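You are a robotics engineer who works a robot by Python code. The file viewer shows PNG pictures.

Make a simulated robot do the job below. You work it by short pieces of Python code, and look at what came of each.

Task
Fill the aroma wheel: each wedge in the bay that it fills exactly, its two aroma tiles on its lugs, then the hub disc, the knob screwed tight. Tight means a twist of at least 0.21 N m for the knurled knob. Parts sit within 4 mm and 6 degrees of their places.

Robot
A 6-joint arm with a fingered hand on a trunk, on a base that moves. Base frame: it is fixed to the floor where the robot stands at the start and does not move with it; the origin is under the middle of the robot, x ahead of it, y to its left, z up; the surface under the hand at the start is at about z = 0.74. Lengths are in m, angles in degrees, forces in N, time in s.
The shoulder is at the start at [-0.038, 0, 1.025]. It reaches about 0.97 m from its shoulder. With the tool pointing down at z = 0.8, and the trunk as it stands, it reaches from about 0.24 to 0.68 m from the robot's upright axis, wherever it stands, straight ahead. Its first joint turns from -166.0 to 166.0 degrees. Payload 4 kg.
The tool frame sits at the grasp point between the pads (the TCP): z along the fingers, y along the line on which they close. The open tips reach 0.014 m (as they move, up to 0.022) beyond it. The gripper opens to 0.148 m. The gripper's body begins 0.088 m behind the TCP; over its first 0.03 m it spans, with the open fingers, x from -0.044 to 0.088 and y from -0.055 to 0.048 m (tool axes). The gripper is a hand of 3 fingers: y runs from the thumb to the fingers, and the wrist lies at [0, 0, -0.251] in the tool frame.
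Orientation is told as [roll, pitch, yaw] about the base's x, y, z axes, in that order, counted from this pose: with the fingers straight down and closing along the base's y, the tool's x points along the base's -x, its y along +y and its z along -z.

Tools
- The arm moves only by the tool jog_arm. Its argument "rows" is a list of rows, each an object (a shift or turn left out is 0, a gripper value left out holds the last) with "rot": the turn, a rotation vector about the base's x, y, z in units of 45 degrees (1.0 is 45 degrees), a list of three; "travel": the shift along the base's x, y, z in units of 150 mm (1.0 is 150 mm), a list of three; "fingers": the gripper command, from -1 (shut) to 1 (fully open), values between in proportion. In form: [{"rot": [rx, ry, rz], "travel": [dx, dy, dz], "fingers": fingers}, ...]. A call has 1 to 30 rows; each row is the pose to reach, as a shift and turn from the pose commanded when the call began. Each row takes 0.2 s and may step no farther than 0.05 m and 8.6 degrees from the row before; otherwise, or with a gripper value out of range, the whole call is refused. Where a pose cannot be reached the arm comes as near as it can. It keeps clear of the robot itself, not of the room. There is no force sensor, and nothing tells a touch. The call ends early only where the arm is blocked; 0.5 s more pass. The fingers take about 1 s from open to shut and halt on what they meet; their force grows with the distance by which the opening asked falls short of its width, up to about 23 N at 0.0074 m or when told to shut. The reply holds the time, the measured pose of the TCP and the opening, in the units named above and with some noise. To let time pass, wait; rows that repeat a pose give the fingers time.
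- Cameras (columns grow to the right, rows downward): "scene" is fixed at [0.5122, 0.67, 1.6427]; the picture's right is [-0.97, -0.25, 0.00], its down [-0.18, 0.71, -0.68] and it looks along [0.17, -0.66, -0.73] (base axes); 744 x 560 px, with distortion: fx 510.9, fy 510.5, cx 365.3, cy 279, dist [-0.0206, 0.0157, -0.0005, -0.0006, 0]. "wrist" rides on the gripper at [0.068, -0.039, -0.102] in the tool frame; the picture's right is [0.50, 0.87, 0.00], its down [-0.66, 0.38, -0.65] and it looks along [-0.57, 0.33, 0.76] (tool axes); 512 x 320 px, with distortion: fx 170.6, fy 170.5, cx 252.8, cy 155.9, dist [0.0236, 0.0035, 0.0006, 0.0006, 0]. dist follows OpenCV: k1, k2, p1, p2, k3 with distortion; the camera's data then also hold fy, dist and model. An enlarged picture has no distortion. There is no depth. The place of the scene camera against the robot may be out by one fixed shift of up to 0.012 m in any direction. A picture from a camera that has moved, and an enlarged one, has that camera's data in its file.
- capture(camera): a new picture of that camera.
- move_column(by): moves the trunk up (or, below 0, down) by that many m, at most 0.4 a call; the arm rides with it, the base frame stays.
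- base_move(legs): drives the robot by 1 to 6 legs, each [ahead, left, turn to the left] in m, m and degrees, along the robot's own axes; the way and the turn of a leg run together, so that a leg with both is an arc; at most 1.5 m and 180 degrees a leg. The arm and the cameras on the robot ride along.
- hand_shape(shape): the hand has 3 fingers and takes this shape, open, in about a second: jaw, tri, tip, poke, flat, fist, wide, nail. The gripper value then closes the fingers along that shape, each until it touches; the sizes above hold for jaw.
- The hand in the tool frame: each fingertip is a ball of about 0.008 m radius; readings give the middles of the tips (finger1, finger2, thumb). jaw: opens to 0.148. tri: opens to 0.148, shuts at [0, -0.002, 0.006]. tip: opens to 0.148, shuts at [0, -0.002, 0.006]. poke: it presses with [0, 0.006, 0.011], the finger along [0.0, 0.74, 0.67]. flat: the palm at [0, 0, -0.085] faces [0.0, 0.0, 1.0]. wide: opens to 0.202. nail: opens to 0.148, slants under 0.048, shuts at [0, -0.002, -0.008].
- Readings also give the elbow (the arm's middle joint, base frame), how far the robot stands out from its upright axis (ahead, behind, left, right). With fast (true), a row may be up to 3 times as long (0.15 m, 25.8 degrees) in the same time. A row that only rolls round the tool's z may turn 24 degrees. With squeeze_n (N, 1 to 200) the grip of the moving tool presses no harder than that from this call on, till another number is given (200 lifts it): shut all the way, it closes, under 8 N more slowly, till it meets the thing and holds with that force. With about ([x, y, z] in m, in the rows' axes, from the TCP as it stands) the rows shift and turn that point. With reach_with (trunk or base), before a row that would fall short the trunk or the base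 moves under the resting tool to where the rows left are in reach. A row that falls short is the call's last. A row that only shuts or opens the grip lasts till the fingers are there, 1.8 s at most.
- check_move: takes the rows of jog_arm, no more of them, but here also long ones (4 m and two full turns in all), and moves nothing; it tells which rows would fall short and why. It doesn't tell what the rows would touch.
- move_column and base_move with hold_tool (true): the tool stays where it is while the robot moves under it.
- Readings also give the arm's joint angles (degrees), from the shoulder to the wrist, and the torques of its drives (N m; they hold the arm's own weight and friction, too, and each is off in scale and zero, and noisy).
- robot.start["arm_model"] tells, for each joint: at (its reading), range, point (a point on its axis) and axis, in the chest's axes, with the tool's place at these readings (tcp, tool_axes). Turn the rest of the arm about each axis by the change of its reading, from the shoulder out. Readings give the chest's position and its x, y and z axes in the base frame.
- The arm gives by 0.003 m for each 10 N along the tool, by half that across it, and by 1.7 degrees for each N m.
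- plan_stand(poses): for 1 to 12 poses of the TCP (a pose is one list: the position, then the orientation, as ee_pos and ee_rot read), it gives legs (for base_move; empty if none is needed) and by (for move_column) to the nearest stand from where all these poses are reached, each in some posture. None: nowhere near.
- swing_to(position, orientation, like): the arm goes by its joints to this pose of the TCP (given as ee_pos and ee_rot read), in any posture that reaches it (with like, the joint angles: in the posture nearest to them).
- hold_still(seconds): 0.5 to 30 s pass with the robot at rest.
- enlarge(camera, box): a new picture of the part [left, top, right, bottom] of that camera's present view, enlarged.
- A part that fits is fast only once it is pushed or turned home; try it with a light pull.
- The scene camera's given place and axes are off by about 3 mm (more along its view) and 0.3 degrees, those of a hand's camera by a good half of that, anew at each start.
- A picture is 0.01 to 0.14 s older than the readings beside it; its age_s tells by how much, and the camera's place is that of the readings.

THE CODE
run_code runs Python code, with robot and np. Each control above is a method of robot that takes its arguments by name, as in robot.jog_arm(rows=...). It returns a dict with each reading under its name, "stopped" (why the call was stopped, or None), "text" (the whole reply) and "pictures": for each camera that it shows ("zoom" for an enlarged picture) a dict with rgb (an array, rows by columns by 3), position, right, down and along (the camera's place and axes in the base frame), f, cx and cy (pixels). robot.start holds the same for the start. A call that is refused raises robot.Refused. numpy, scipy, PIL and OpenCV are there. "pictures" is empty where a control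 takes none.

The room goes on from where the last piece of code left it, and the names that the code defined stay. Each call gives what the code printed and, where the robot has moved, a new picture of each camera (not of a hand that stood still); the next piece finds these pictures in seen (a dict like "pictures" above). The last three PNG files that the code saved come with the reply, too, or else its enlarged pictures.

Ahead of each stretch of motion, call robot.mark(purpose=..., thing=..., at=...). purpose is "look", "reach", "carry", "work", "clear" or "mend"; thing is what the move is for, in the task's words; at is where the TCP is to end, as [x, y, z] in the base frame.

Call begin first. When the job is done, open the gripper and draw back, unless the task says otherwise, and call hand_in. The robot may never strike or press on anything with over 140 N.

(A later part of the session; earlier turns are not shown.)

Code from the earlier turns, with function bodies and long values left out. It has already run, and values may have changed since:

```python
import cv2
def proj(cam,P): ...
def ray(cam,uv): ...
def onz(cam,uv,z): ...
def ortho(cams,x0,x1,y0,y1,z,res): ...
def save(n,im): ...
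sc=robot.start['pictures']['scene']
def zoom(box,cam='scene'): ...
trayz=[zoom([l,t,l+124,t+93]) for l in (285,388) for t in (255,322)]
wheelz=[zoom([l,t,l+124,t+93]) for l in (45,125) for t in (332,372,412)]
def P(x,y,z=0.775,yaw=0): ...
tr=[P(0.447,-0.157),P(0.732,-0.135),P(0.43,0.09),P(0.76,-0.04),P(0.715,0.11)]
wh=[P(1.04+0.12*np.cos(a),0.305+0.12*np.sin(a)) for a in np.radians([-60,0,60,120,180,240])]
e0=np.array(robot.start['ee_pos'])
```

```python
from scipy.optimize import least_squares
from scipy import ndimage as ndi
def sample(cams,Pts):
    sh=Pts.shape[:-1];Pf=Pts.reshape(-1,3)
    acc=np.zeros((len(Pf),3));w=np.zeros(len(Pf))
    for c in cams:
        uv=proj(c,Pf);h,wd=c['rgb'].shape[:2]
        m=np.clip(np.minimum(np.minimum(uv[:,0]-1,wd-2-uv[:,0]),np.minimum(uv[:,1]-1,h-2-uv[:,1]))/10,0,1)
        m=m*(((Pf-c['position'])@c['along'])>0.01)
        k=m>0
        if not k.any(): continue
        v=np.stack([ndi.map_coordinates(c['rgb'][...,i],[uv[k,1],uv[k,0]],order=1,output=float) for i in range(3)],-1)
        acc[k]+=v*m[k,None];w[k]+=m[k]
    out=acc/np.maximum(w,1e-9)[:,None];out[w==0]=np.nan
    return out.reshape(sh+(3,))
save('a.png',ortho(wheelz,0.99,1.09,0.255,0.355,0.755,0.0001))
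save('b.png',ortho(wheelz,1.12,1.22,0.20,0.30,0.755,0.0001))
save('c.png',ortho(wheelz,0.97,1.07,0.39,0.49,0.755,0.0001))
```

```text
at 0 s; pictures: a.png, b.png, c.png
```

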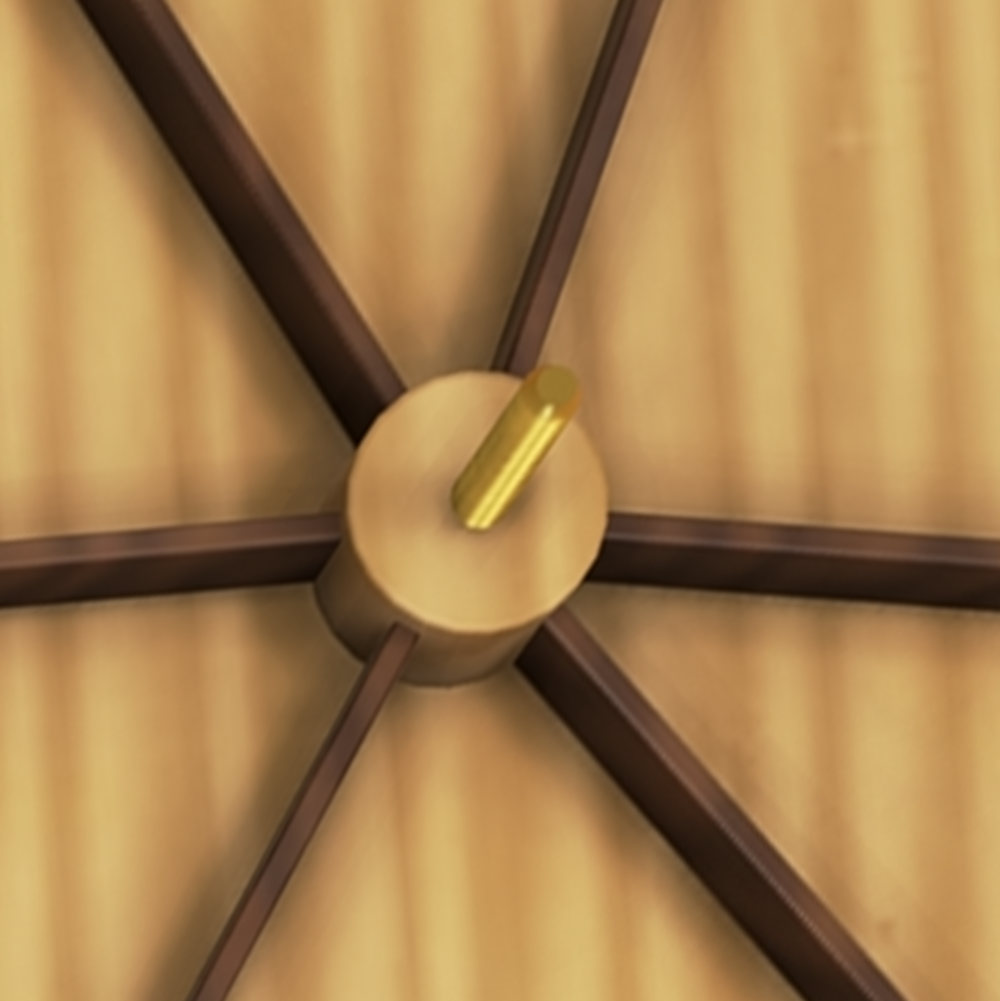

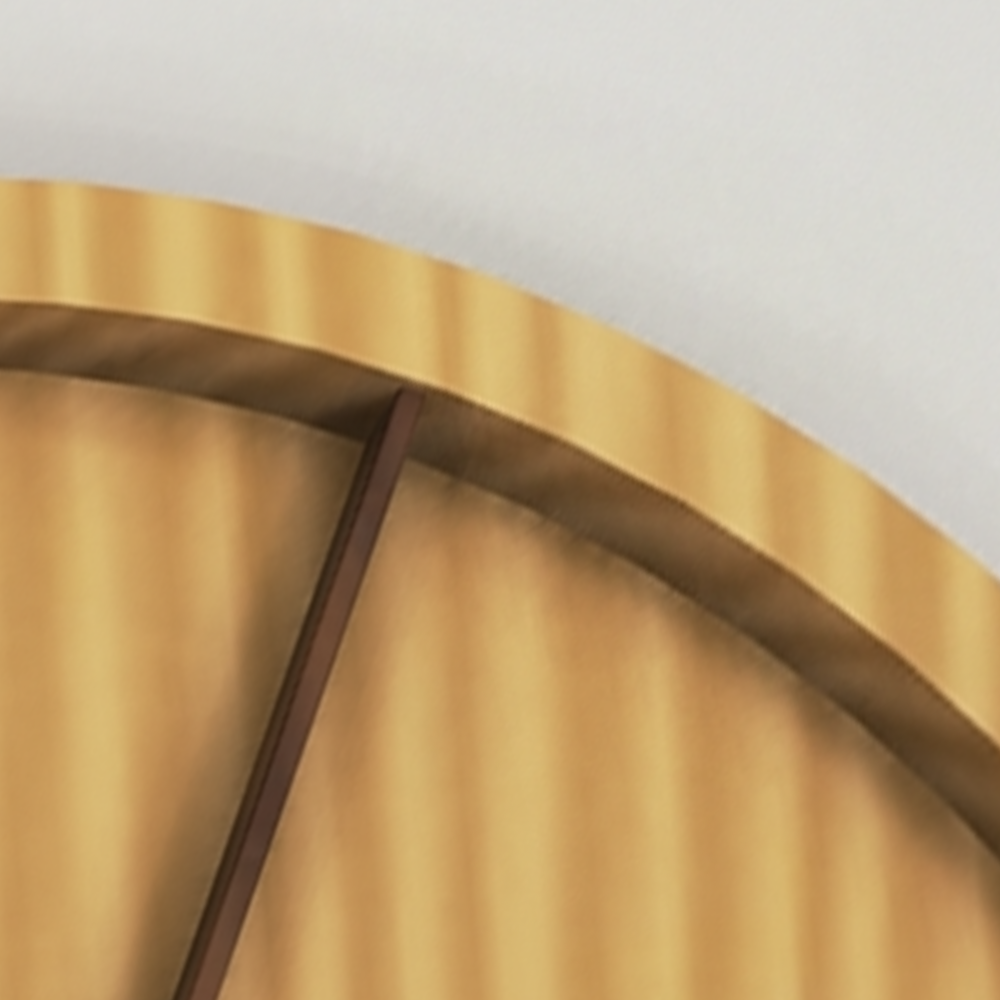

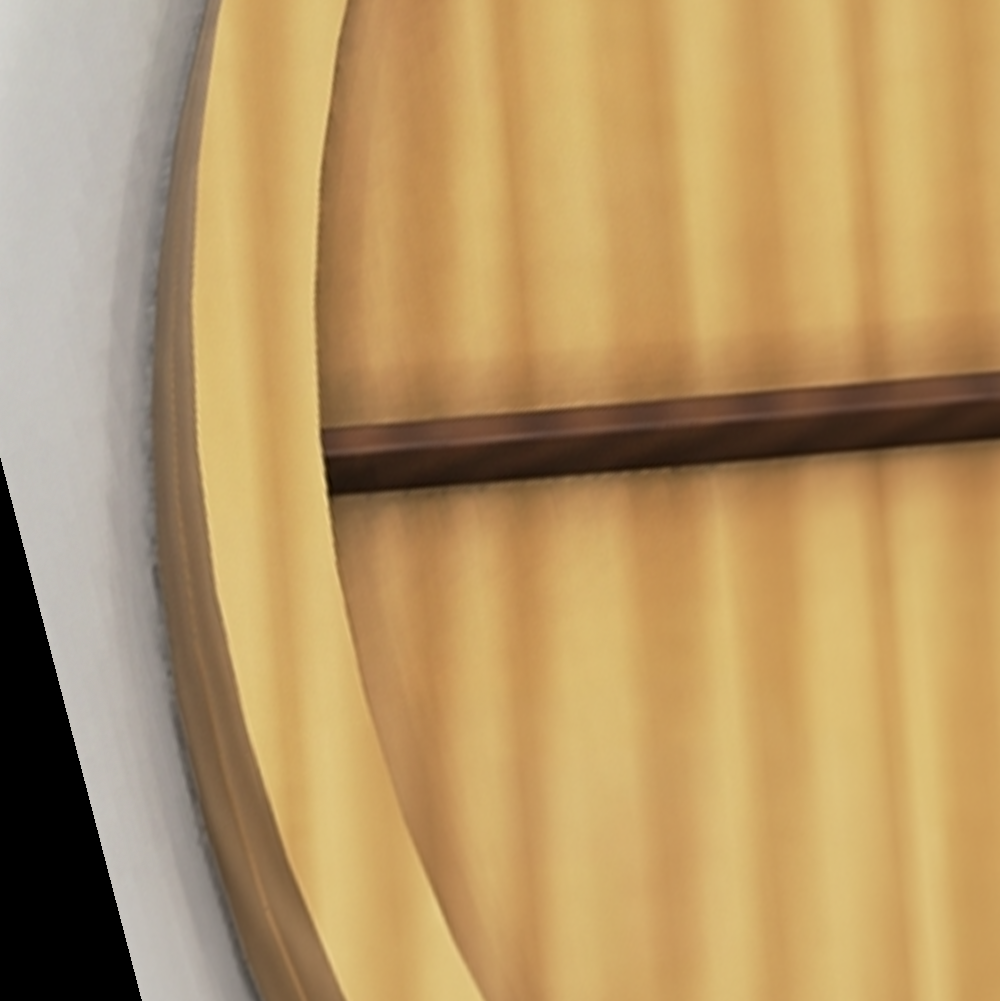

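```python
def edges(cams,Pm,N,rng=0.0015,step=0.00005,sig=0.00012,sign=None,prior=0.0):
    s=np.arange(-rng,rng+step/2,step)
    prof=sample(cams,Pm[:,None,:]+s[None,:,None]*N[:,None,:])
    ok=~np.isnan(prof).any((1,2));prof=np.nan_to_num(prof)
    g=ndi.gaussian_filter1d(prof,sig/step,axis=1,order=1,mode='nearest')/step*0.001
    m=np.linalg.norm(g,axis=2)
    if sign is not None: m=m*((g.sum(2)*np.asarray(sign).reshape(-1,1))>0)
    mm=m*np.exp(-prior*(s/rng)**2)
    i=mm[:,1:-1].argmax(1)+1;k=np.arange(len(Pm))
    a,b,c=m[k,i-1],m[k,i],m[k,i+1]
    o=s[i]+np.clip(0.5*(a-c)/np.minimum(a-2*b+c,-1e-9),-1,1)*step
    ok&=(i>1)&(i<len(s)-2)
    return Pm+o[:,None]*N,b,ok
def u2(a): a=np.asarray(a,float);return np.stack([np.cos(a),np.sin(a),0*a],-1)
ZR=0.758
wc=np.array([1.0375,0.3085]);Rin,Rout=0.150,0.162
for rng in (0.003,0.0015,0.001):
    a=np.radians(np.arange(0,360,1.));N=u2(a);C=np.r_[wc,ZR]
    Ei,si,oi=edges(wheelz,C+Rin*N,N,rng,sign=np.ones(360));Eo,so,oo=edges(wheelz,C+Rout*N,N,rng)
    f=lambda p:np.r_[np.linalg.norm(Ei[oi,:2]-p[:2],axis=1)-p[2],np.linalg.norm(Eo[oo,:2]-p[:2],axis=1)-p[3]]*1000
    r=least_squares(f,np.r_[wc,Rin,Rout],loss='cauchy',f_scale=0.15);wc=r.x[:2];Rin,Rout=r.x[2:]
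    print(r.x,np.median(abs(r.fun)))
print(((np.linalg.norm(Ei[:,:2]-wc,axis=1)-Rin)*1000).round(1)[::6])
print(((np.linalg.norm(Eo[:,:2]-wc,axis=1)-Rout)*1000).round(1)[::6])
# dividers
camxy=sc['position']
div=np.radians([-18.5,32.7,95.3,151.3,220,265.4])
dE=[]
for a in div:
    n=u2(a+np.pi/2);t=u2(a)
    if n[:2]@(wc-camxy[:2])<0: n=-n
    rr=np.arange(0.022,0.14,0.002)[:,None];N=np.tile(n,(len(rr),1))
    E1,s1,o1=edges(wheelz,np.r_[wc,0.755]+rr*t+0.0015*n,N,0.003,sign=np.ones(len(rr)))
    E2,s2,o2=edges(wheelz,np.r_[wc,0.748]+rr*t-0.0015*n,N,0.003,sign=-np.ones(len(rr)))
    out=[]
    for E in (E1,E2):
        d=E[:,:2]-wc;p=np.polyfit(d@t[:2],d@u2(a+np.pi/2)[:2],1);out+=[np.degrees(a+np.arctan(p[0])).round(2),(p[1]*1000*(n@u2(a+np.pi/2))).round(2),(np.std(d@u2(a+np.pi/2)[:2]-np.polyval(p,d@t[:2]))*1000).round(2)]
    print(out, 'slope',round(n[:2]@(wc-camxy[:2])/0.887,3))
```

```text
[1.03755887 0.30888166 0.15035213 0.16255624] 0.062227485824212225
[1.0375595  0.30887956 0.15035198 0.16255505] 0.060709767541397563
[1.0375594  0.3088795  0.15035201 0.16255519] 0.06082119495177951
[ 0.1  0.  -0.  -0.  -0.   0.  -0.  -0.1 -0.1 -0.  -0.  -0.1 -0.1 -0.
  0.1  0.1 -0.   0.1  0.   0.   0.2  0.   0.1  0.1  0.   0.1  0.   0.
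 -0.   0.   0.1 -0.  -0.1 -0.1 -0.   0.  -0.1 -0.1 -0.2 -0.  -0.  -0.
 -0.1 -0.1 -0.1  0.   0.1 -0.   0.1  0.1  0.2  0.1  0.1  0.1  0.1  0.2
  0.  -0.1 -0.  -0. ]
[ 0.1 -0.  -0.  -0.1 -0.1 -0.  -0.1 -0.1 -0.1 -0.1  0.1 -0.  -0.  -0.1
 -0.   0.1  0.   0.   0.   0.1  0.1  0.1  0.   0.   0.1  0.1  0.   0.
 -0.   0.   0.  -0.1 -0.1 -0.1 -0.1  0.5  0.4 -0.1 -0.2 -0.1  0.1 -0.1
 -0.1 -0.1  0.1  0.2  0.1 -0.1 -0.   0.1  0.2  0.   0.   0.   0.   0.2
  0.1  0.  -0.1 -0. ]
[np.float64(-19.16), np.float64(1.79), np.float64(0.02), np.float64(-19.17), np.float64(-1.16), np.float64(0.01)] slope 0.198
[np.float64(32.13), np.float64(2.79), np.float64(0.45), np.float64(31.91), np.float64(-0.43), np.float64(0.05)] slope 0.663
[np.float64(94.53), np.float64(1.69), np.float64(0.56), np.float64(94.9), np.float64(-0.6), np.float64(0.03)] slope 0.552
[np.float64(151.45), np.float64(1.9), np.float64(0.7), np.float64(151.81), np.float64(-1.36), np.float64(0.02)] slope 0.073
[np.float64(220.77), np.float64(2.49), np.float64(0.66), np.float64(220.78), np.float64(-0.36), np.float64(0.06)] slope 0.693
[np.float64(265.94), np.float64(2.37), np.float64(0.03), np.float64(265.92), np.float64(-0.56), np.float64(0.04)] slope 0.623
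at 0 s; pictures: none, as the robot has not moved
```

```python
def R2(a): return np.array([[np.cos(a),-np.sin(a)],[np.sin(a),np.cos(a)]])
def v2(a): return np.array([np.cos(a),np.sin(a)])
def isect(n1,d1,n2,d2): return np.linalg.solve(np.array([n1,n2]),[d1,d2])
# shape parameters in mm
G=dict(dw=2.0,u0=14.,R1=88.,lr=6.5,lo=3.5,vw=10.,vh=9.,db=0.5,R2=89.,Ro=149.5,nr=7.3,no=3.,nw=10.5,nh=9.5,cw=1.,ct=1.,cu=0.)
def outline(kind,bay,G):
    """ccw list of segments/arcs in the wheel-centred frame, +u along the part's own bisector (mm)"""
    h=np.radians(bay)/2;S=[]
    if kind=='W':
        R1=G['R1']*np.cos(h/2)**G['cw'];u0=G['u0']
        nR=v2(-h-np.pi/2);nL=v2(h+np.pi/2);a=v2(-h/2);b=v2(h/2);ta=v2(-h/2+np.pi/2);tb=v2(h/2+np.pi/2)
        u0=G['u0']*np.cos(h)**G['cu']
        p0=isect(nR,-G['dw'],[1,0],u0);p1=isect(nR,-G['dw'],a,R1);p2=isect(a,R1,b,R1);p3=isect(nL,-G['dw'],b,R1);p4=isect(nL,-G['dw'],[1,0],u0)
        w=np.sqrt(G['lr']**2-G['lo']**2);al=np.arctan2(w,-G['lo'])
        S=[('l',p0,p1),('l',p1,a*R1-ta*w),('a',a*(R1+G['lo']),G['lr'],-h/2-al,-h/2+al),('l',a*R1+ta*w,p2),('l',p2,b*R1-tb*G['vw']),('l',b*R1-tb*G['vw'],b*(R1+G['vh'])),('l',b*(R1+G['vh']),b*R1+tb*G['vw']),('l',b*R1+tb*G['vw'],p3),('l',p3,p4),('l',p4,p0)]
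    else:
        g=h/2;R=G['R2']+G['R1']*(np.cos(g)**G['ct']-1);Ro=G['Ro']
        dR,dL=(G['dw'],G['db']) if kind=='O' else (G['db'],G['dw'])
        nR=v2(-g-np.pi/2);nL=v2(g+np.pi/2)
        p0=isect(nR,-dR,[1,0],R);p3=isect(nL,-dL,[1,0],R)
        a1=-g+np.arcsin(dR/Ro);a2=g-np.arcsin(dL/Ro)
        S=[('l',p0,Ro*v2(a1)),('a',np.zeros(2),Ro,a1,a2),('l',Ro*v2(a2),p3)]
        if kind=='V':
            q1=np.array([R,G['nw']]);q2=np.array([R+G['nh'],0]);q3=np.array([R,-G['nw']])
            S+=[('l',p3,q1),('l',q1,q2),('l',q2,q3),('l',q3,p0)]
        else:
            w=np.sqrt(G['nr']**2-G['no']**2);al=np.arctan2(w,-G['no'])
            S+=[('l',p3,np.array([R,w])),('a',np.array([R+G['no'],0]),G['nr'],al,-al),('l',np.array([R,-w]),p0)]
    return S
def outpts(S,ns=None,sp=1.0,trim=1.0):
    Ps=[];Ns=[];ns2=[];ids=[]
    for i,s in enumerate(S):
        L=np.linalg.norm(s[2]-s[1]) if s[0]=='l' else abs(s[4]-s[3])*s[2]
        n=ns[i] if ns is not None else max(2,int((L-2*trim)/sp));ns2.append(n)
        tr_=min(trim/L,0.4);t=np.linspace(tr_,1-tr_,n)[:,None]
        if s[0]=='l':
            d=(s[2]-s[1])/L;Ps.append(s[1]+t*(s[2]-s[1]));Ns.append(np.tile([d[1],-d[0]],(n,1)))
        else:
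            a=s[3]+t*(s[4]-s[3]);u=np.c_[np.cos(a),np.sin(a)];Ps.append(s[1]+s[2]*u);Ns.append(u*np.sign(s[4]-s[3]))
        ids+=[i]*n
    return np.vstack(Ps),np.vstack(Ns),ns2,np.array(ids)
def place(p,pose,z):
    q=p@R2(pose[2]).T*0.001+pose[:2];return np.c_[q,np.full(len(q),z)]
def rotn(n,pose): q=n@R2(pose[2]).T;return np.c_[q,np.zeros(len(q))]
parts={'FLORAL':('W',45,854,1027,1),'STONE FRUIT':('W',51,794,325,1),'CITRUS':('W',57,823,658,1),'HERBAL':('W',63,794,489,0),'ORCHARD':('W',69,620,1008,0),'MINERAL':('W',75,831,850,0),
'JASMINE':('V',45,388,346,1),'APRICOT':('V',51,418,719,1),'LIME':('V',57,602,439,1),'THYME':('V',63,568,257,0),'QUINCE':('V',69,209,700,0),'CHALK':('V',75,627,785,1),
'ACACIA':('O',45,409,865,0),'PEACH':('O',51,597,599,0),'LEMON':('O',57,241,1071,0),'FENNEL':('O',63,244,891,1),'PEAR':('O',69,440,1030,1),'FLINT':('O',75,381,529,0)}
ZT=0.752
pose={}
for n,(k,b,u,v,l) in parts.items():
    pg=onz(sc,proj(sc,[0.86-v*0.0004,0.19-u*0.0004,0.75]),ZT)[:2];th=np.radians(93.5 if l else -86.5)
    pose[n]=np.r_[pg-v2(th)*(0.052 if k=='W' else 0.119),th]
def drawfit(name,box=(0.40,0.82,-0.21,0.15),res=0.0003):
    im=ortho(trayz,*box,ZT,res).copy()
    for n,(k,b,*_) in parts.items():
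        Q=place(outpts(outline(k,b,G),sp=0.7,trim=0.1)[0],pose[n],ZT)
        for q in Q: cv2.circle(im,(int(round((box[3]-q[1])/res)),int(round((box[1]-q[0])/res))),0,(255,0,0),1)
    save(name,im)
drawfit('a.png')
```

```text
at 0 s; pictures: a.png
```

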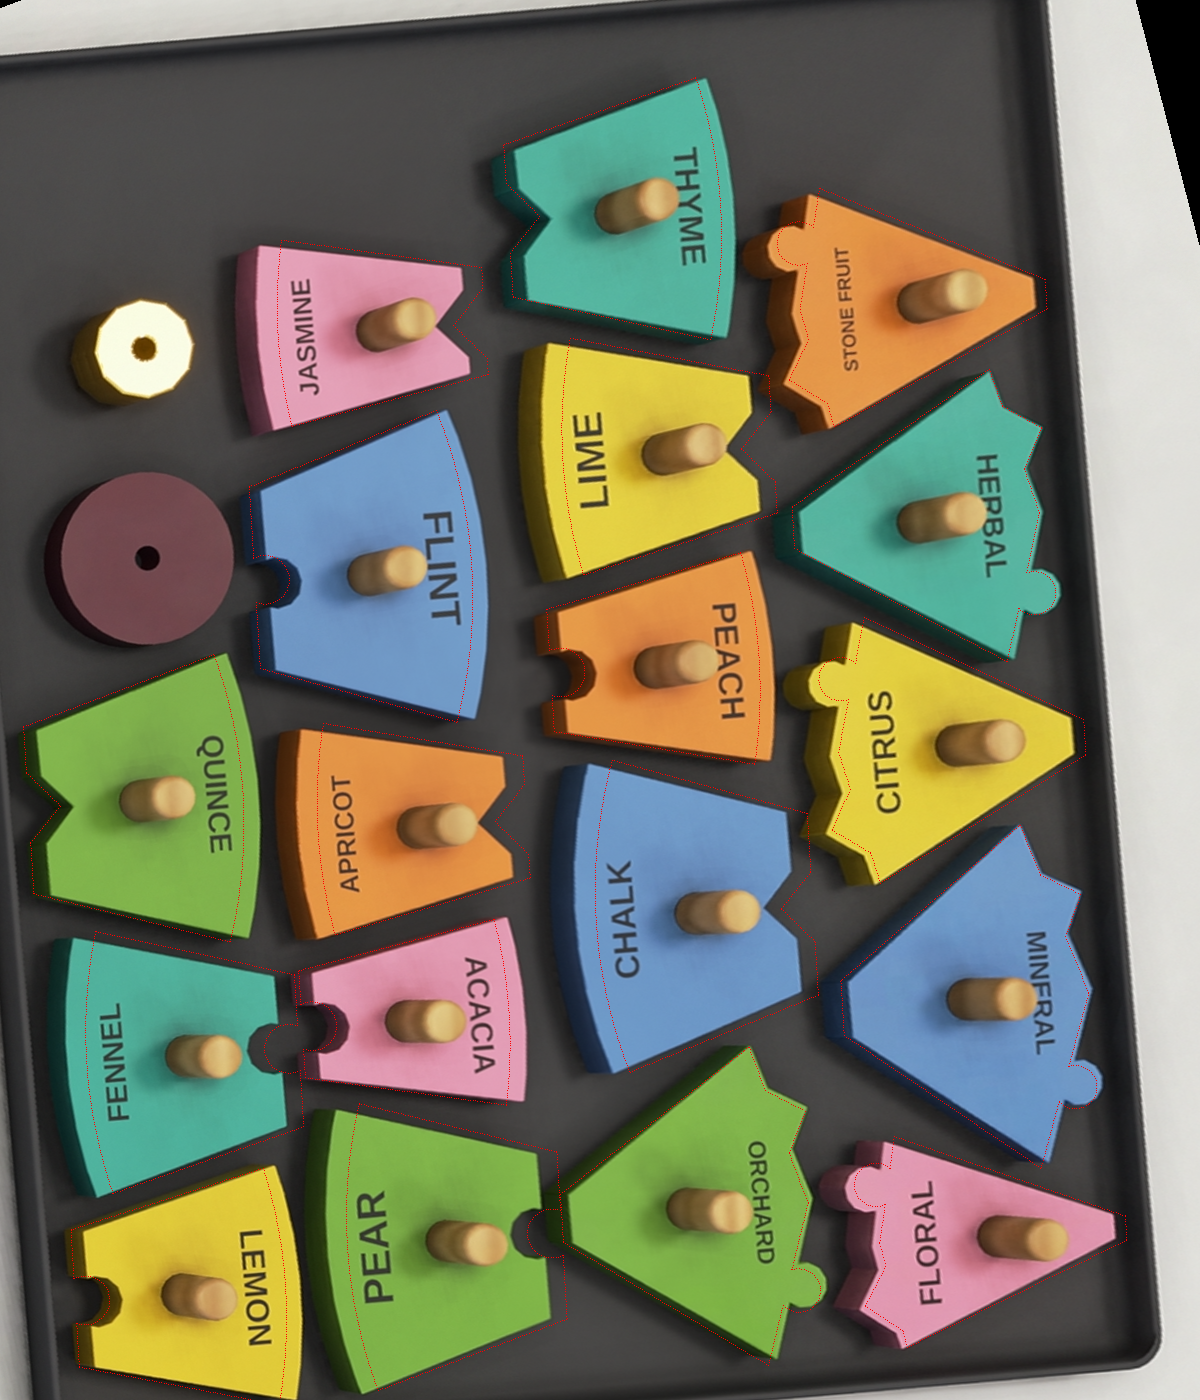

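```python
for n,(k,b,*_) in parts.items():
    pose[n][:2]+=v2(pose[n][2])*(0.0025 if k=='W' else 0.005)
def firstedge(cams,Pm,N,col,rng,step=0.00005,thr=28):
    """from inside outwards: first departure from the top-face colour; sub-pixel by the gradient peak beside it"""
    s=np.arange(-rng,rng+step/2,step)
    prof=sample(cams,Pm[:,None,:]+s[None,:,None]*N[:,None,:]);ok=~np.isnan(prof).any((1,2));prof=np.nan_to_num(prof)
    ins=prof[:,:4].mean(1);ok&=np.linalg.norm(ins-col,axis=1)<35
    d=np.linalg.norm(prof-ins[:,None],axis=2);o=np.zeros(len(Pm));w=int(0.0005/step)
    for j in range(len(Pm)):
        i=np.argmax(d[j]>thr)
        if d[j,i]<=thr or i+w>=len(s): ok[j]=False;continue
        top=d[j,i:i+w+1].max();i2=np.argmax(d[j]>top/2)
        if i2==0: ok[j]=False;continue
        o[j]=s[i2-1]+step*(top/2-d[j,i2-1])/(d[j,i2]-d[j,i2-1])
    return Pm+o[:,None]*N,ok
cols={}
for n,(k,b,*_) in parts.items():
    p,nn,_,_=outpts(outline(k,b,G));cols[n]=np.nanmedian(sample(trayz,place(p-4*nn,pose[n],ZT)),0)
names=list(parts);gk=list(G)
for it,rng in enumerate((0.0025,0.002,0.0015,0.0012)):
    obs={}
    for n,(k,b,*_) in parts.items():
        p,nn,ns,ids=outpts(outline(k,b,G),sp=1.0,trim=1.5);E,ok=firstedge(trayz,place(p,pose[n],ZT),rotn(nn,pose[n]),cols[n],rng);obs[n]=(E,ok,ns,ids)
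    def res(x,split=False):
        g=dict(zip(gk,x[:len(gk)]));out=[]
        for i,n in enumerate(names):
            k,b=parts[n][:2];ps=x[len(gk)+3*i:len(gk)+3*i+3]*[0.001,0.001,0.01];E,ok,ns,_=obs[n]
            p,nn,_,_=outpts(outline(k,b,g),ns,trim=1.5)
            out.append((((E-place(p,ps,ZT))*rotn(nn,ps)).sum(1)*1000)[ok])
        return out if split else np.r_[np.concatenate(out),0.3*(x[:len(gk)]-x0[:len(gk)])]
    x0=np.r_[[G[k] for k in gk],np.concatenate([pose[n]/[0.001,0.001,0.01] for n in names])]
    r=least_squares(res,x0,loss='soft_l1',f_scale=0.1,max_nfev=15)
    G=dict(zip(gk,r.x[:len(gk)]))
    for i,n in enumerate(names): pose[n]=r.x[len(gk)+3*i:len(gk)+3*i+3]*[0.001,0.001,0.01]
    print({k:round(float(v),2) for k,v in G.items()},np.median(abs(r.fun)))
for n,o in zip(names,res(r.x,True)):
    ids=obs[n][3][obs[n][1]]
    print(n,pose[n][:2].round(4),np.degrees(pose[n][2]).round(2),[round(float(np.median(o[ids==j])),2) if (ids==j).any() else None for j in range(ids.max()+1)])
drawfit('a.png')
```

```text
code9:14: RuntimeWarning: invalid value encountered in sqrt
  w=np.sqrt(G['lr']**2-G['lo']**2);al=np.arctan2(w,-G['lo'])
code9:27: RuntimeWarning: invalid value encountered in sqrt
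  w=np.sqrt(G['nr']**2-G['no']**2);al=np.arctan2(w,-G['no'])
{'dw': 2.25, 'u0': 14.67, 'R1': 87.58, 'lr': 6.62, 'lo': 3.08, 'vw': 9.99, 'vh': 8.87, 'db': 0.42, 'R2': 88.26, 'Ro': 148.88, 'nr': 7.6, 'no': 2.17, 'nw': 10.17, 'nh': 9.26, 'cw': 1.1, 'ct': 1.01, 'cu': 0.02} 0.0414652902686614
{'dw': 2.26, 'u0': 14.68, 'R1': 87.63, 'lr': 6.62, 'lo': 3.21, 'vw': 9.92, 'vh': 8.89, 'db': 0.4, 'R2': 88.19, 'Ro': 148.85, 'nr': 7.61, 'no': 2.19, 'nw': 10.21, 'nh': 9.27, 'cw': 1.12, 'ct': 1.0, 'cu': 0.02} 0.03880832677687877
{'dw': 2.26, 'u0': 14.69, 'R1': 87.64, 'lr': 6.62, 'lo': 3.21, 'vw': 9.93, 'vh': 8.89, 'db': 0.4, 'R2': 88.2, 'Ro': 148.86, 'nr': 7.61, 'no': 2.19, 'nw': 10.22, 'nh': 9.26, 'cw': 1.12, 'ct': 1.0, 'cu': 0.02} 0.0383939562545502
{'dw': 2.26, 'u0': 14.7, 'R1': 87.64, 'lr': 6.62, 'lo': 3.21, 'vw': 9.94, 'vh': 8.89, 'db': 0.41, 'R2': 88.21, 'Ro': 148.87, 'nr': 7.61, 'no': 2.2, 'nw': 10.22, 'nh': 9.26, 'cw': 1.12, 'ct': 1.0, 'cu': 0.02} 0.03845790551732056
FLORAL [ 0.4535 -0.1987] 94.9 [0.01, -0.07, 0.04, -0.05, 0.04, 0.01, 0.08, 0.03, -0.01, -0.01]
STONE FRUIT [ 0.7334 -0.1746] 94.88 [0.0, -0.11, -0.02, -0.02, 0.06, -0.0, 0.03, 0.04, -0.01, -0.04]
CITRUS [ 0.6006 -0.186 ] 94.9 [0.03, 0.01, 0.07, 0.02, 0.1, 0.02, 0.1, 0.08, 0.04, 0.04]
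HERBAL [ 0.6591 -0.0756] -85.11 [-0.08, -0.09, -0.07, -0.07, -0.14, -0.16, -0.11, -0.13, -0.08, -0.09]
ORCHARD [ 0.4532 -0.0066] -85.09 [0.01, 0.04, 0.01, 0.03, 0.07, -0.0, 0.04, 0.05, 0.02, 0.08]
MINERAL [ 0.516  -0.0905] -85.09 [-0.01, -0.0, -0.05, 0.02, -0.02, -0.13, 0.04, 0.06, 0.01, -0.04]
JASMINE [ 0.7304 -0.0758] 94.94 [0.03, 0.03, 0.03, -0.02, 0.06, -0.0, -0.04]
APRICOT [ 0.5814 -0.0879] 94.89 [0.01, 0.0, 0.01, 0.01, 0.07, 0.05, 0.02]
LIME [ 0.6934 -0.1614] 94.91 [0.01, -0.02, -0.0, -0.1, -0.05, -0.03, -0.05]
THYME [0.7463 0.0784] -85.07 [-0.09, -0.11, -0.09, -0.21, -0.12, -0.11, -0.2]
QUINCE [0.5701 0.221 ] -85.07 [0.04, 0.0, 0.03, -0.05, -0.01, -0.0, -0.03]
CHALK [ 0.5557 -0.1712] 94.89 [0.0, 0.0, 0.03, 0.03, 0.04, 0.04, -0.05]
ACACIA [0.5042 0.1413] -85.22 [0.0, 0.03, -0.0, 0.09, 0.03, 0.11]
PEACH [0.6101 0.0668] -85.11 [0.01, -0.01, 0.0, -0.01, -0.06, 0.04]
LEMON [0.4222 0.2085] -85.15 [0.05, 0.01, 0.04, 0.01, -0.01, -0.03]
FENNEL [ 0.513  -0.0185] 94.88 [-0.01, -0.01, -0.01, -0.0, -0.01, -0.01]
PEAR [ 0.4574 -0.0966] 94.81 [0.02, 0.05, -0.01, 0.16, 0.07, 0.11]
FLINT [0.6379 0.1528] -85.14 [-0.04, -0.03, -0.05, 0.01, -0.03, 0.02]
at 0 s; pictures: a.png
```

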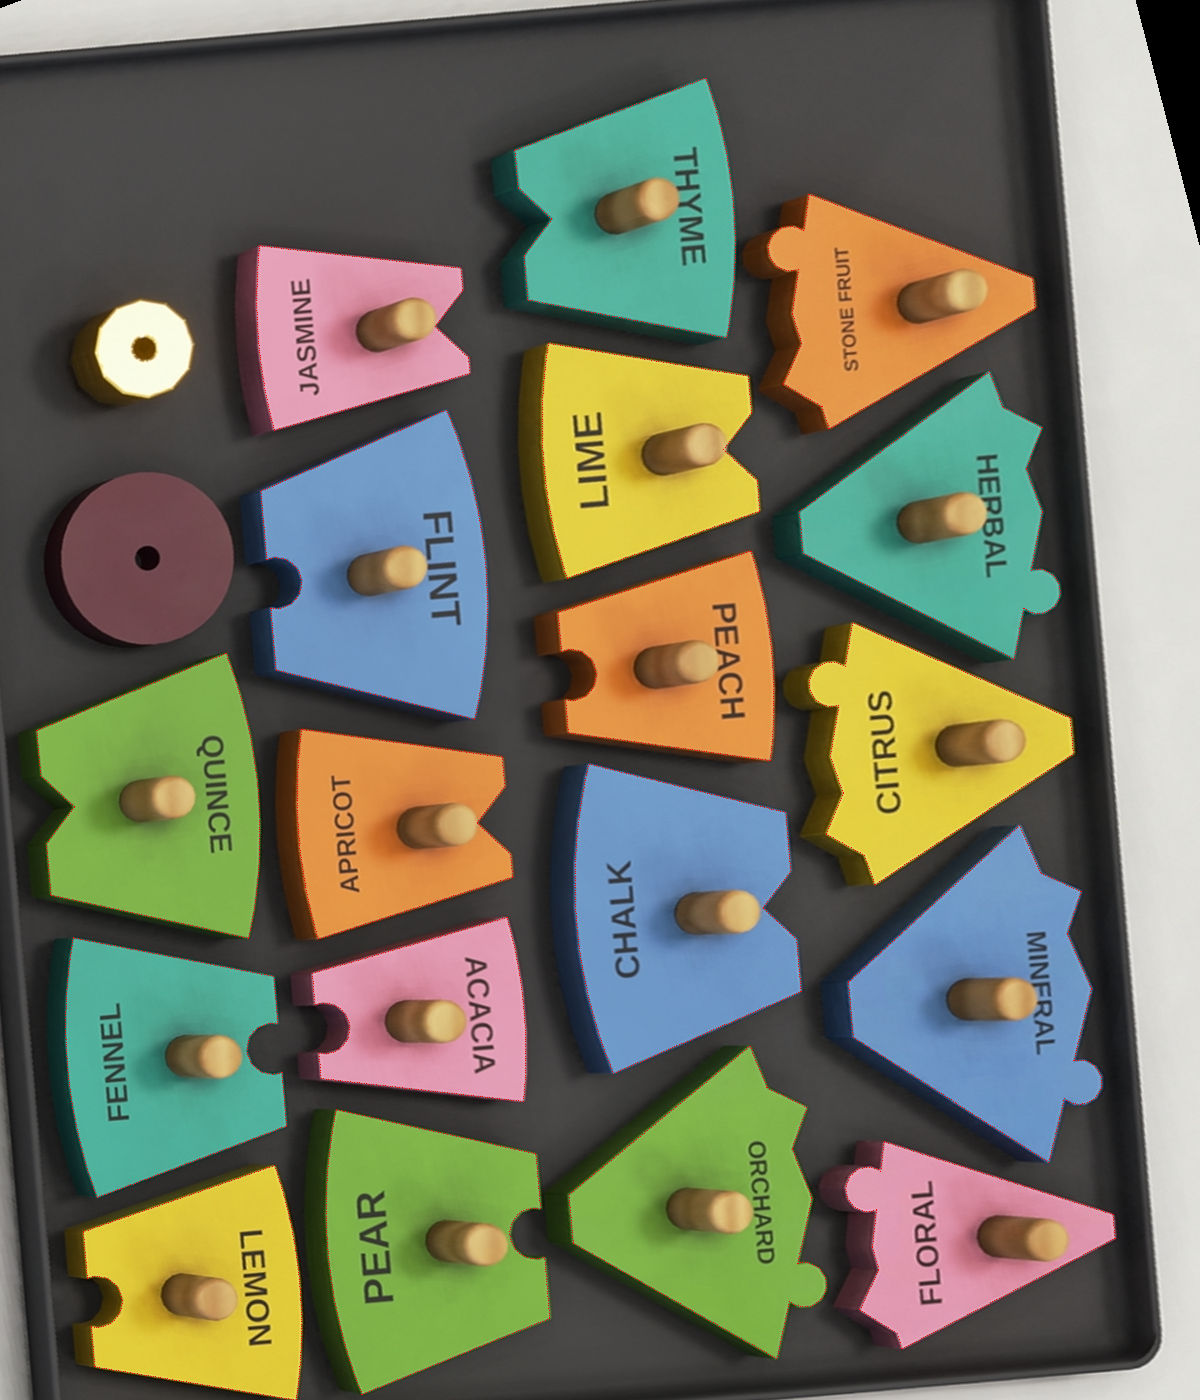

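```python
peg={}
for n,(k,b,*_) in parts.items():
    c=place(np.array([[49.5 if k=='W' else 114,0.]]),pose[n],ZT)[0];rp=0.0068;H=0.016
    for rng in (0.002,0.001):
        d=c[:2]-sc['position'][:2];a0=np.arctan2(d[1],d[0]);sl=np.linalg.norm(d)/(sc['position'][2]-ZT-H)
        a=a0+np.pi+np.radians(np.arange(-90,91,6.));N=u2(a)
        E,s,ok=edges(trayz,c+rp*N,N,rng,sig=0.00015)
        r=least_squares(lambda p:(np.linalg.norm(E[ok,:2]-p[:2],axis=1)-p[2])*1000,np.r_[c[:2],rp],loss='cauchy',f_scale=0.1);c[:2]=r.x[:2];rp=r.x[2]
    a=a0+np.radians(np.arange(-20,21,5.));N=u2(a)
    E2,s,ok=edges(trayz,c+H*sl*u2(a0)+rp*N,N,0.003,sig=0.00015)
    far=np.median(((E2-c-rp*N)@u2(a0)))/sl
    loc=(c[:2]-pose[n][:2])@R2(pose[n][2])*1000
    peg[n]=loc
    print(n,loc.round(2),round(rp*1000,2),'H',round(far*1000,1))
def circ(cams,c,r,z,rng=0.002,arc=(0,360),sign=None):
    c=np.array(c,float)
    for rg in (rng,rng/2):
        a=np.radians(np.arange(arc[0],arc[1],3.));N=u2(a);E,s,ok=edges(cams,np.r_[c,z]+r*N,N,rg,sign=None if sign is None else np.full(len(a),sign))
        q=least_squares(lambda p:(np.linalg.norm(E[ok,:2]-p[:2],axis=1)-p[2])*1000,np.r_[c,r],loss='cauchy',f_scale=0.15);c=q.x[:2];r=q.x[2]
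    return c,r,np.median(abs(q.fun))
print('disc',circ(trayz,[0.77-587*0.0002,0.16-271*0.0002],0.026,ZT),circ(trayz,[0.77-587*0.0002,0.16-271*0.0002],0.0038,ZT,0.001))
print('knob',circ(trayz,[0.77-273*0.0002,0.16-266*0.0002],0.0145,ZT),circ(trayz,[0.77-273*0.0002,0.16-266*0.0002],0.0036,ZT,0.001))
save('a.png',np.clip(ortho(trayz,0.62,0.74,0.06,0.15,0.752,0.0001).astype(float)*1.8,0,255).astype(np.uint8))
```

```text
FLORAL [4.958e+01 1.000e-02] 6.33 H 15.9
STONE FRUIT [49.52 -0.1 ] 6.37 H 15.7
CITRUS [4.953e+01 1.000e-02] 6.33 H 15.8
HERBAL [4.972e+01 2.000e-02] 6.38 H 16.0
ORCHARD [49.61  0.06] 6.4 H 18.4
MINERAL [4.96e+01 2.00e-02] 6.29 H 17.1
JASMINE [ 1.132e+02 -1.100e-01] 6.37 H 15.9
APRICOT [ 1.1312e+02 -3.0000e-02] 6.35 H 17.2
LIME [ 1.1309e+02 -1.1000e-01] 6.41 H 16.0
THYME [1.1332e+02 3.0000e-02] 6.32 H 16.0
QUINCE [ 1.1336e+02 -2.0000e-02] 6.41 H 15.7
CHALK [ 1.1312e+02 -5.0000e-02] 6.39 H 17.5
ACACIA [1.1331e+02 8.0000e-02] 6.34 H 19.2
PEACH [1.1352e+02 6.0000e-02] 6.36 H 17.2
LEMON [1.1348e+02 2.0000e-02] 6.36 H 19.8
FENNEL [ 1.1318e+02 -1.0000e-02] 6.37 H 18.7
PEAR [113.28   0.  ] 6.27 H 17.9
FLINT [1.1348e+02 7.0000e-02] 6.36 H 15.9
disc (array([0.65266734, 0.10591092]), np.float64(0.02584779634409115), np.float64(0.029549120735210266)) (array([0.6526796 , 0.10589506]), np.float64(0.003685628046403209), np.float64(0.02595667317866531))
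knob (array([0.71541233, 0.10701692]), np.float64(0.014330698142816956), np.float64(0.14361917561046736)) (array([0.71539339, 0.10699588]), np.float64(0.0036470106226452986), np.float64(0.09009149387037368))
at 0 s; pictures: a.png
```

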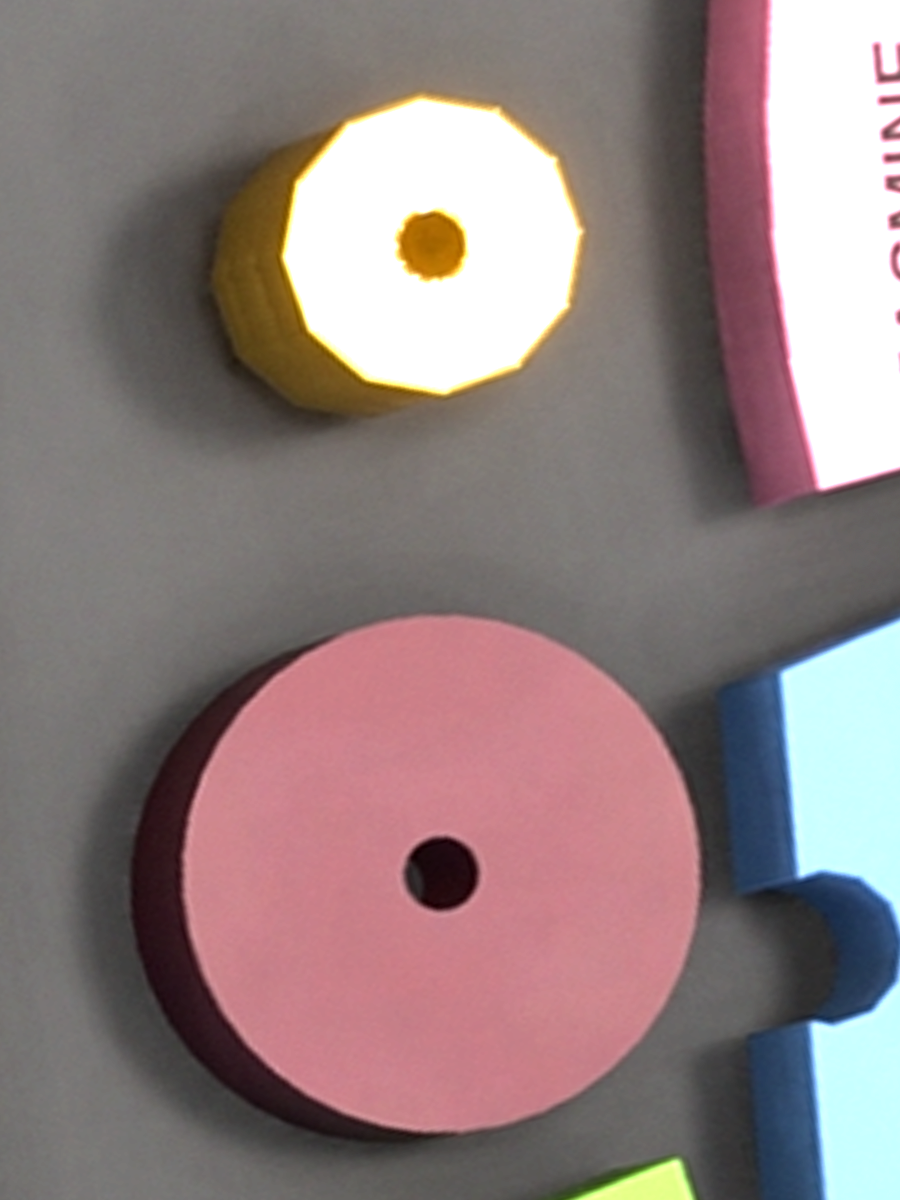

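```python
pts=onz(sc,[[565,360],[545,282],[500,222],[440,183],[340,158],[6,400],[20,335],[60,270],[30,500],[530,480],[470,545]],0.74)
r=least_squares(lambda p:np.linalg.norm(pts[:,:2]-p[:2],axis=1)-p[2],[0.86,-0.03,0.6]);TC=r.x[:2];print(r.x,r.fun.round(3))
TH0=np.radians(-19.12)
bays={51:0,63:51,57:114,69:171,45:240,75:285}
def target(n):
    k,b=parts[n][:2];a=TH0+np.radians(bays[b]+b*{'W':0.5,'O':0.25,'V':0.75}[k]);return np.r_[wc,a]
def pegpos(n,ps): return ps[:2]+v2(ps[2])*(0.0496 if parts[n][0]=='W' else 0.1133)
allp=np.array([pegpos(n,pose[n]) for n in names]+[pegpos(n,target(n)) for n in names])
for rs in (0.60,0.62,0.64,0.66,0.68,0.70):
    ph=np.radians(np.arange(100,150,0.5));S=TC+rs*np.c_[np.cos(ph),np.sin(ph)]
    D=np.linalg.norm(S[:,None]-allp[None],axis=2);i=D.max(1).argmin()
    print(rs,np.degrees(ph[i]),S[i].round(3),D[i].max().round(3),np.sort(D[i])[::-1][:8].round(3),D[i].min().round(3))
mid=np.array([0.72,0.2])
ex=[allp[names.index(n)] for n in ('FLORAL','MINERAL','STONE FRUIT')]+[allp[18+names.index(n)] for n in ('PEACH','APRICOT','CHALK')]
for s in (0.6,0.7,0.75,0.8,0.85,0.9,0.95):
    for z in (0.775,):
        r=robot.plan_stand(poses=[P(*(mid+s*(e-mid)),z) for e in ex]);print(s,z,r['text'].replace('\n',' '))
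for x in (0.86,0.87,0.88,0.89): print(x,robot.plan_stand(poses=[P(x,0)])['text'].replace('\n',' '))
for d in (0,0.05,0.1,0.15,0.2): print(d,robot.plan_stand(poses=[P(*(TC-d*v2(np.radians(121)))),P(0.7,0.25),P(0.9,0.2)])['text'].replace('\n',' '))
```

```text
[ 0.85816957 -0.01674737  0.60292967] [-0.002 -0.004  0.     0.002  0.002 -0.001  0.    -0.001 -0.     0.002
  0.003]
0.6 122.50000000000001 [0.536 0.489] 0.644 [0.644 0.644 0.644 0.642 0.629 0.629 0.627 0.625] 0.384
0.62 123.00000000000001 [0.52  0.503] 0.663 [0.663 0.662 0.661 0.656 0.644 0.644 0.644 0.643] 0.4
0.64 123.00000000000001 [0.51 0.52] 0.682 [0.682 0.678 0.678 0.672 0.663 0.662 0.66  0.658] 0.418
0.66 123.5 [0.494 0.534] 0.7 [0.7   0.698 0.698 0.684 0.68  0.678 0.677 0.674] 0.434
0.68 124.0 [0.478 0.547] 0.718 [0.718 0.718 0.717 0.697 0.697 0.696 0.694 0.688] 0.451
0.7 124.0 [0.467 0.564] 0.737 [0.737 0.736 0.734 0.716 0.713 0.712 0.712 0.706] 0.469
0.6 0.775 legs: [[0.45, 0.525, 0.0]] by: -0.1
0.7 0.775 legs: [[0.45, 0.525, 0.0], [0.0, 0.0, -60.0]] by: 0.1
0.75 0.775 legs: [[0.45, 0.525, 0.0], [0.0, 0.0, -90.0]] by: 0.1
0.8 0.775 legs: None by: None
0.85 0.775 legs: None by: None
0.9 0.775 legs: None by: None
0.95 0.775 legs: None by: None
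0.86 legs: [[0.225, 0.075, 0.0]] by: -0.1
0.87 legs: [[0.225, 0.075, 0.0]] by: -0.1
0.88 legs: [[0.3, 0.3, 0.0], [0.0, 0.0, -15.0]] by: -0.1
0.89 legs: [[0.525, 0.525, 0.0], [0.0, 0.0, -60.0]] by: -0.1
0 legs: [[0.3, 0.3, 0.0], [0.0, 0.0, -15.0]] by: -0.1
0.05 legs: None by: None
0.1 legs: None by: None
0.15 legs: None by: None
0.2 legs: None by: None
at 0 s; pictures: scene, wrist
```

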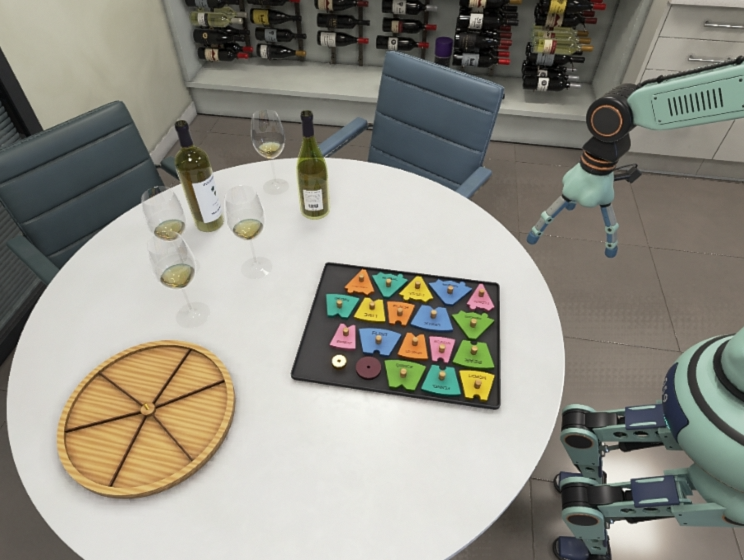

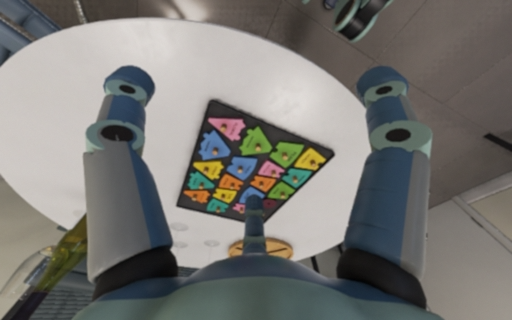

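```python
def chk(p):
    return robot.check_move(rows=[{'travel':((np.array(p)-e0)/0.15).tolist()}])['text'].split('\n')[0]
for z in (0.4,0.5,0.6,0.68,0.775,0.87,0.95,1.05,1.15):
    last=None;lr=None
    lo,hi=0.4,0.8
    for i in range(7):
        m=(lo+hi)/2
        if chk([m,0,z]).startswith('every'): lo=m
        else: hi=m
    lr=lo;hi=0.8;txt=''
    for i in range(7):
        m=(lo+hi)/2;t=chk([m,0,z])
        if t.startswith('every') or 'with the base' not in t and 'trunk' in t: lo=m;txt=t
        else: hi=m
    print(z,round(lr,3),round(lo,3),txt[50:260])
```

```text
0.4 0.584 0.675 ed; short by 0.101 m and 0.0 degrees; the last pose is in reach with the trunk moved by -0.15 m; with reach_with the robot looks for a place from which the rows are in reach)
0.5 0.631 0.698 ed; short by 0.077 m and 0.0 degrees; the last pose is in reach with the trunk moved by -0.15 m; with reach_with the robot looks for a place from which the rows are in reach)
0.6 0.666 0.709 ed; short by 0.055 m and 0.0 degrees; the last pose is in reach with the trunk moved by -0.15 m; with reach_with the robot looks for a place from which the rows are in reach)
0.68 0.678 0.706 ed; short by 0.034 m and 0.0 degrees; the last pose is in reach with the trunk moved by -0.15 m; with reach_with the robot looks for a place from which the rows are in reach)
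0.775 0.684 0.693 ed; short by 0.01 m and 0.0 degrees; the last pose is in reach with the trunk moved by 0.1 m; with reach_with the robot looks for a place from which the rows are in reach)
0.87 0.681 0.7 ed; short by 0.023 m and 0.0 degrees; the last pose is in reach with the trunk moved by 0.1 m; with reach_with the robot looks for a place from which the rows are in reach)
0.95 0.666 0.696 ed; short by 0.034 m and 0.0 degrees; the last pose is in reach with the trunk moved by 0.1 m; with reach_with the robot looks for a place from which the rows are in reach)
1.05 0.631 0.679 ed; short by 0.049 m and 0.0 degrees; the last pose is in reach with the trunk moved by 0.1 m; with reach_with the robot looks for a place from which the rows are in reach)
1.15 0.584 0.645 ed; short by 0.061 m and 0.0 degrees; the last pose is in reach with the trunk moved by 0.1 m; with reach_with the robot looks for a place from which the rows are in reach)
at 0 s; pictures: scene, wrist
```

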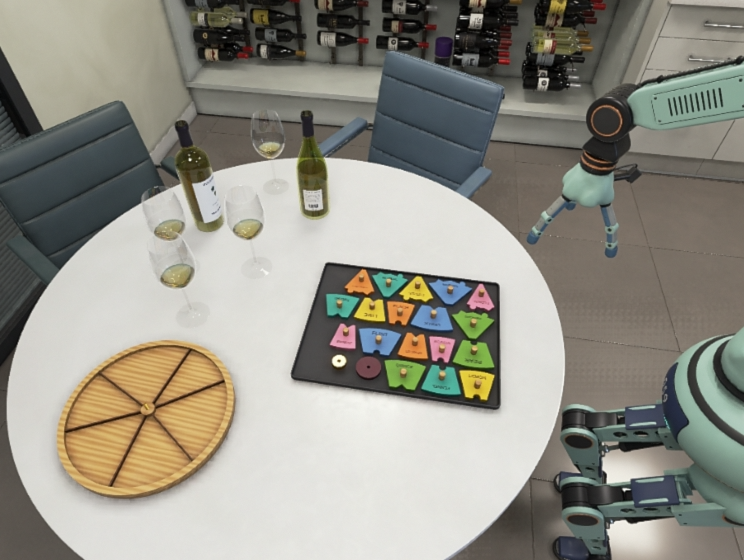

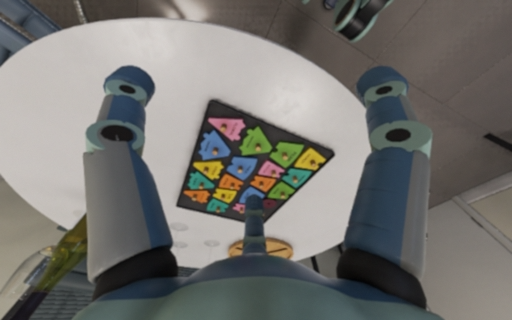

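```python
wr=robot.capture(camera='wrist')['pictures']['wrist']
fl=ortho([wr],-1.0,2.2,-0.6,2.6,0.0,0.004).copy()
for x in np.arange(-1,2.2,0.5):
    for y in np.arange(-0.5,2.6,0.5):
        p=(int((2.6-y)/0.004),int((2.2-x)/0.004));cv2.circle(fl,p,2,(255,0,0),-1);cv2.putText(fl,f'{x:.1f},{y:.1f}',p,0,0.35,(255,255,0))
save('a.png',fl)
save('b.png',zoom([300,0,512,320],'wrist')['rgb'])
W6=[n for n in names if parts[n][0]=='W'];T12=[n for n in names if parts[n][0]!='W']
for grp in (W6,T12):
    pp=np.array([pegpos(n,pose[n]) for n in grp]+[pegpos(n,target(n)) for n in grp])
    for rs in (0.65,0.66,0.67,0.68):
        ph=np.radians(np.arange(100,150,0.5));S=TC+rs*np.c_[np.cos(ph),np.sin(ph)]
        D=np.linalg.norm(S[:,None]-pp[None],axis=2);i=D.max(1).argmin()
        print(rs,np.degrees(ph[i]).round(1),S[i].round(3),np.sort(D[i])[::-1][:5].round(3))
```

```text
0.65 130.5 [0.436 0.478] [0.671 0.67  0.663 0.644 0.636]
0.66 130.5 [0.43  0.485] [0.68  0.679 0.672 0.653 0.644]
0.67 130.5 [0.423 0.493] [0.69  0.687 0.68  0.663 0.653]
0.68 131.0 [0.412 0.496] [0.699 0.698 0.692 0.67  0.663]
0.65 114.5 [0.589 0.575] [0.635 0.634 0.632 0.63  0.627]
0.66 114.5 [0.584 0.584] [0.643 0.643 0.642 0.64  0.635]
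0.67 114.5 [0.58  0.593] [0.652 0.652 0.651 0.65  0.642]
0.68 114.5 [0.576 0.602] [0.661 0.661 0.66  0.659 0.65 ]
at 0 s; pictures: a.png, b.png
```

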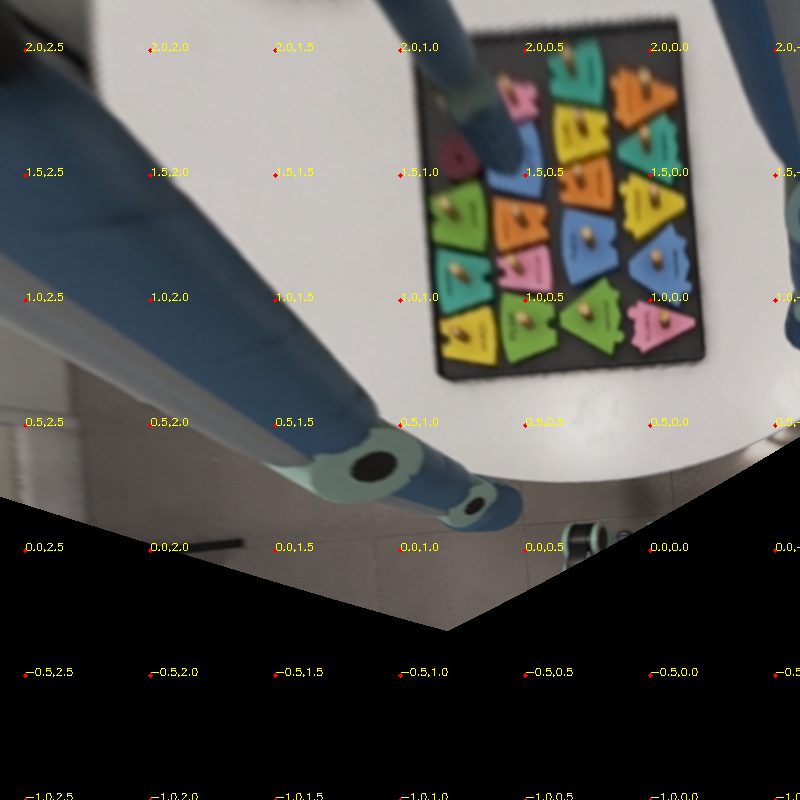

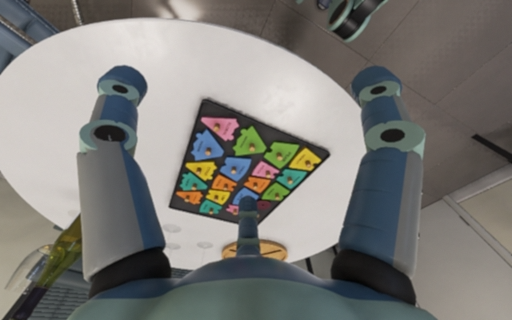

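```python
np.set_printoptions(suppress=True,linewidth=170)
for i in range(5):
    r=robot.capture(camera='wrist');w=r['pictures']['wrist']
    print([k for k in r],r.get('ee_pos'),r.get('ee_rot'),w['position'],w['right'],w['along'])
r=robot.enlarge(camera='wrist',box=[170,90,340,230]);print(r['text'],{k:v for k,v in r['pictures']['zoom'].items() if k!='rgb'},r['pictures']['zoom']['rgb'].shape)
startw=[zoom([l,t,l+96,t+60],'wrist') for l in (168,244) for t in (92,132,172)]
starthand=zoom([510,170,634,263])
save('a.png',ortho(startw,0.40,0.82,-0.21,0.15,ZT,0.0004));save('b.png',starthand['rgb'])
```

```text
['stopped', 'text', 'taken', 'pictures'] None None [ 0.2391 -0.1988  1.0877] [-0.4992  0.8665 -0.0001] [ 0.5668  0.3264 -0.7564]
['stopped', 'text', 'taken', 'pictures'] None None [ 0.2391 -0.1988  1.0877] [-0.4992  0.8665 -0.0001] [ 0.5668  0.3264 -0.7564]
['stopped', 'text', 'taken', 'pictures'] None None [ 0.2391 -0.1988  1.0877] [-0.4992  0.8665 -0.0001] [ 0.5668  0.3264 -0.7564]
['stopped', 'text', 'taken', 'pictures'] None None [ 0.2391 -0.1988  1.0877] [-0.4992  0.8665 -0.0001] [ 0.5668  0.3264 -0.7564]
['stopped', 'text', 'taken', 'pictures'] None None [ 0.2391 -0.1988  1.0877] [-0.4992  0.8665 -0.0001] [ 0.5668  0.3264 -0.7564]
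2.29 times; it has an f, cx and cy of its own {'position': array([ 0.2391, -0.1988,  1.0877]), 'right': array([-0.4992,  0.8665, -0.0001]), 'down': array([0.6553, 0.3777, 0.6541]), 'along': array([ 0.5668,  0.3264, -0.7564]), 'f': 391.5, 'cx': 251.1, 'cy': 150.7, 'age_s': 0.046} (320, 512, 3)
at 0 s; pictures: a.png, b.png
```

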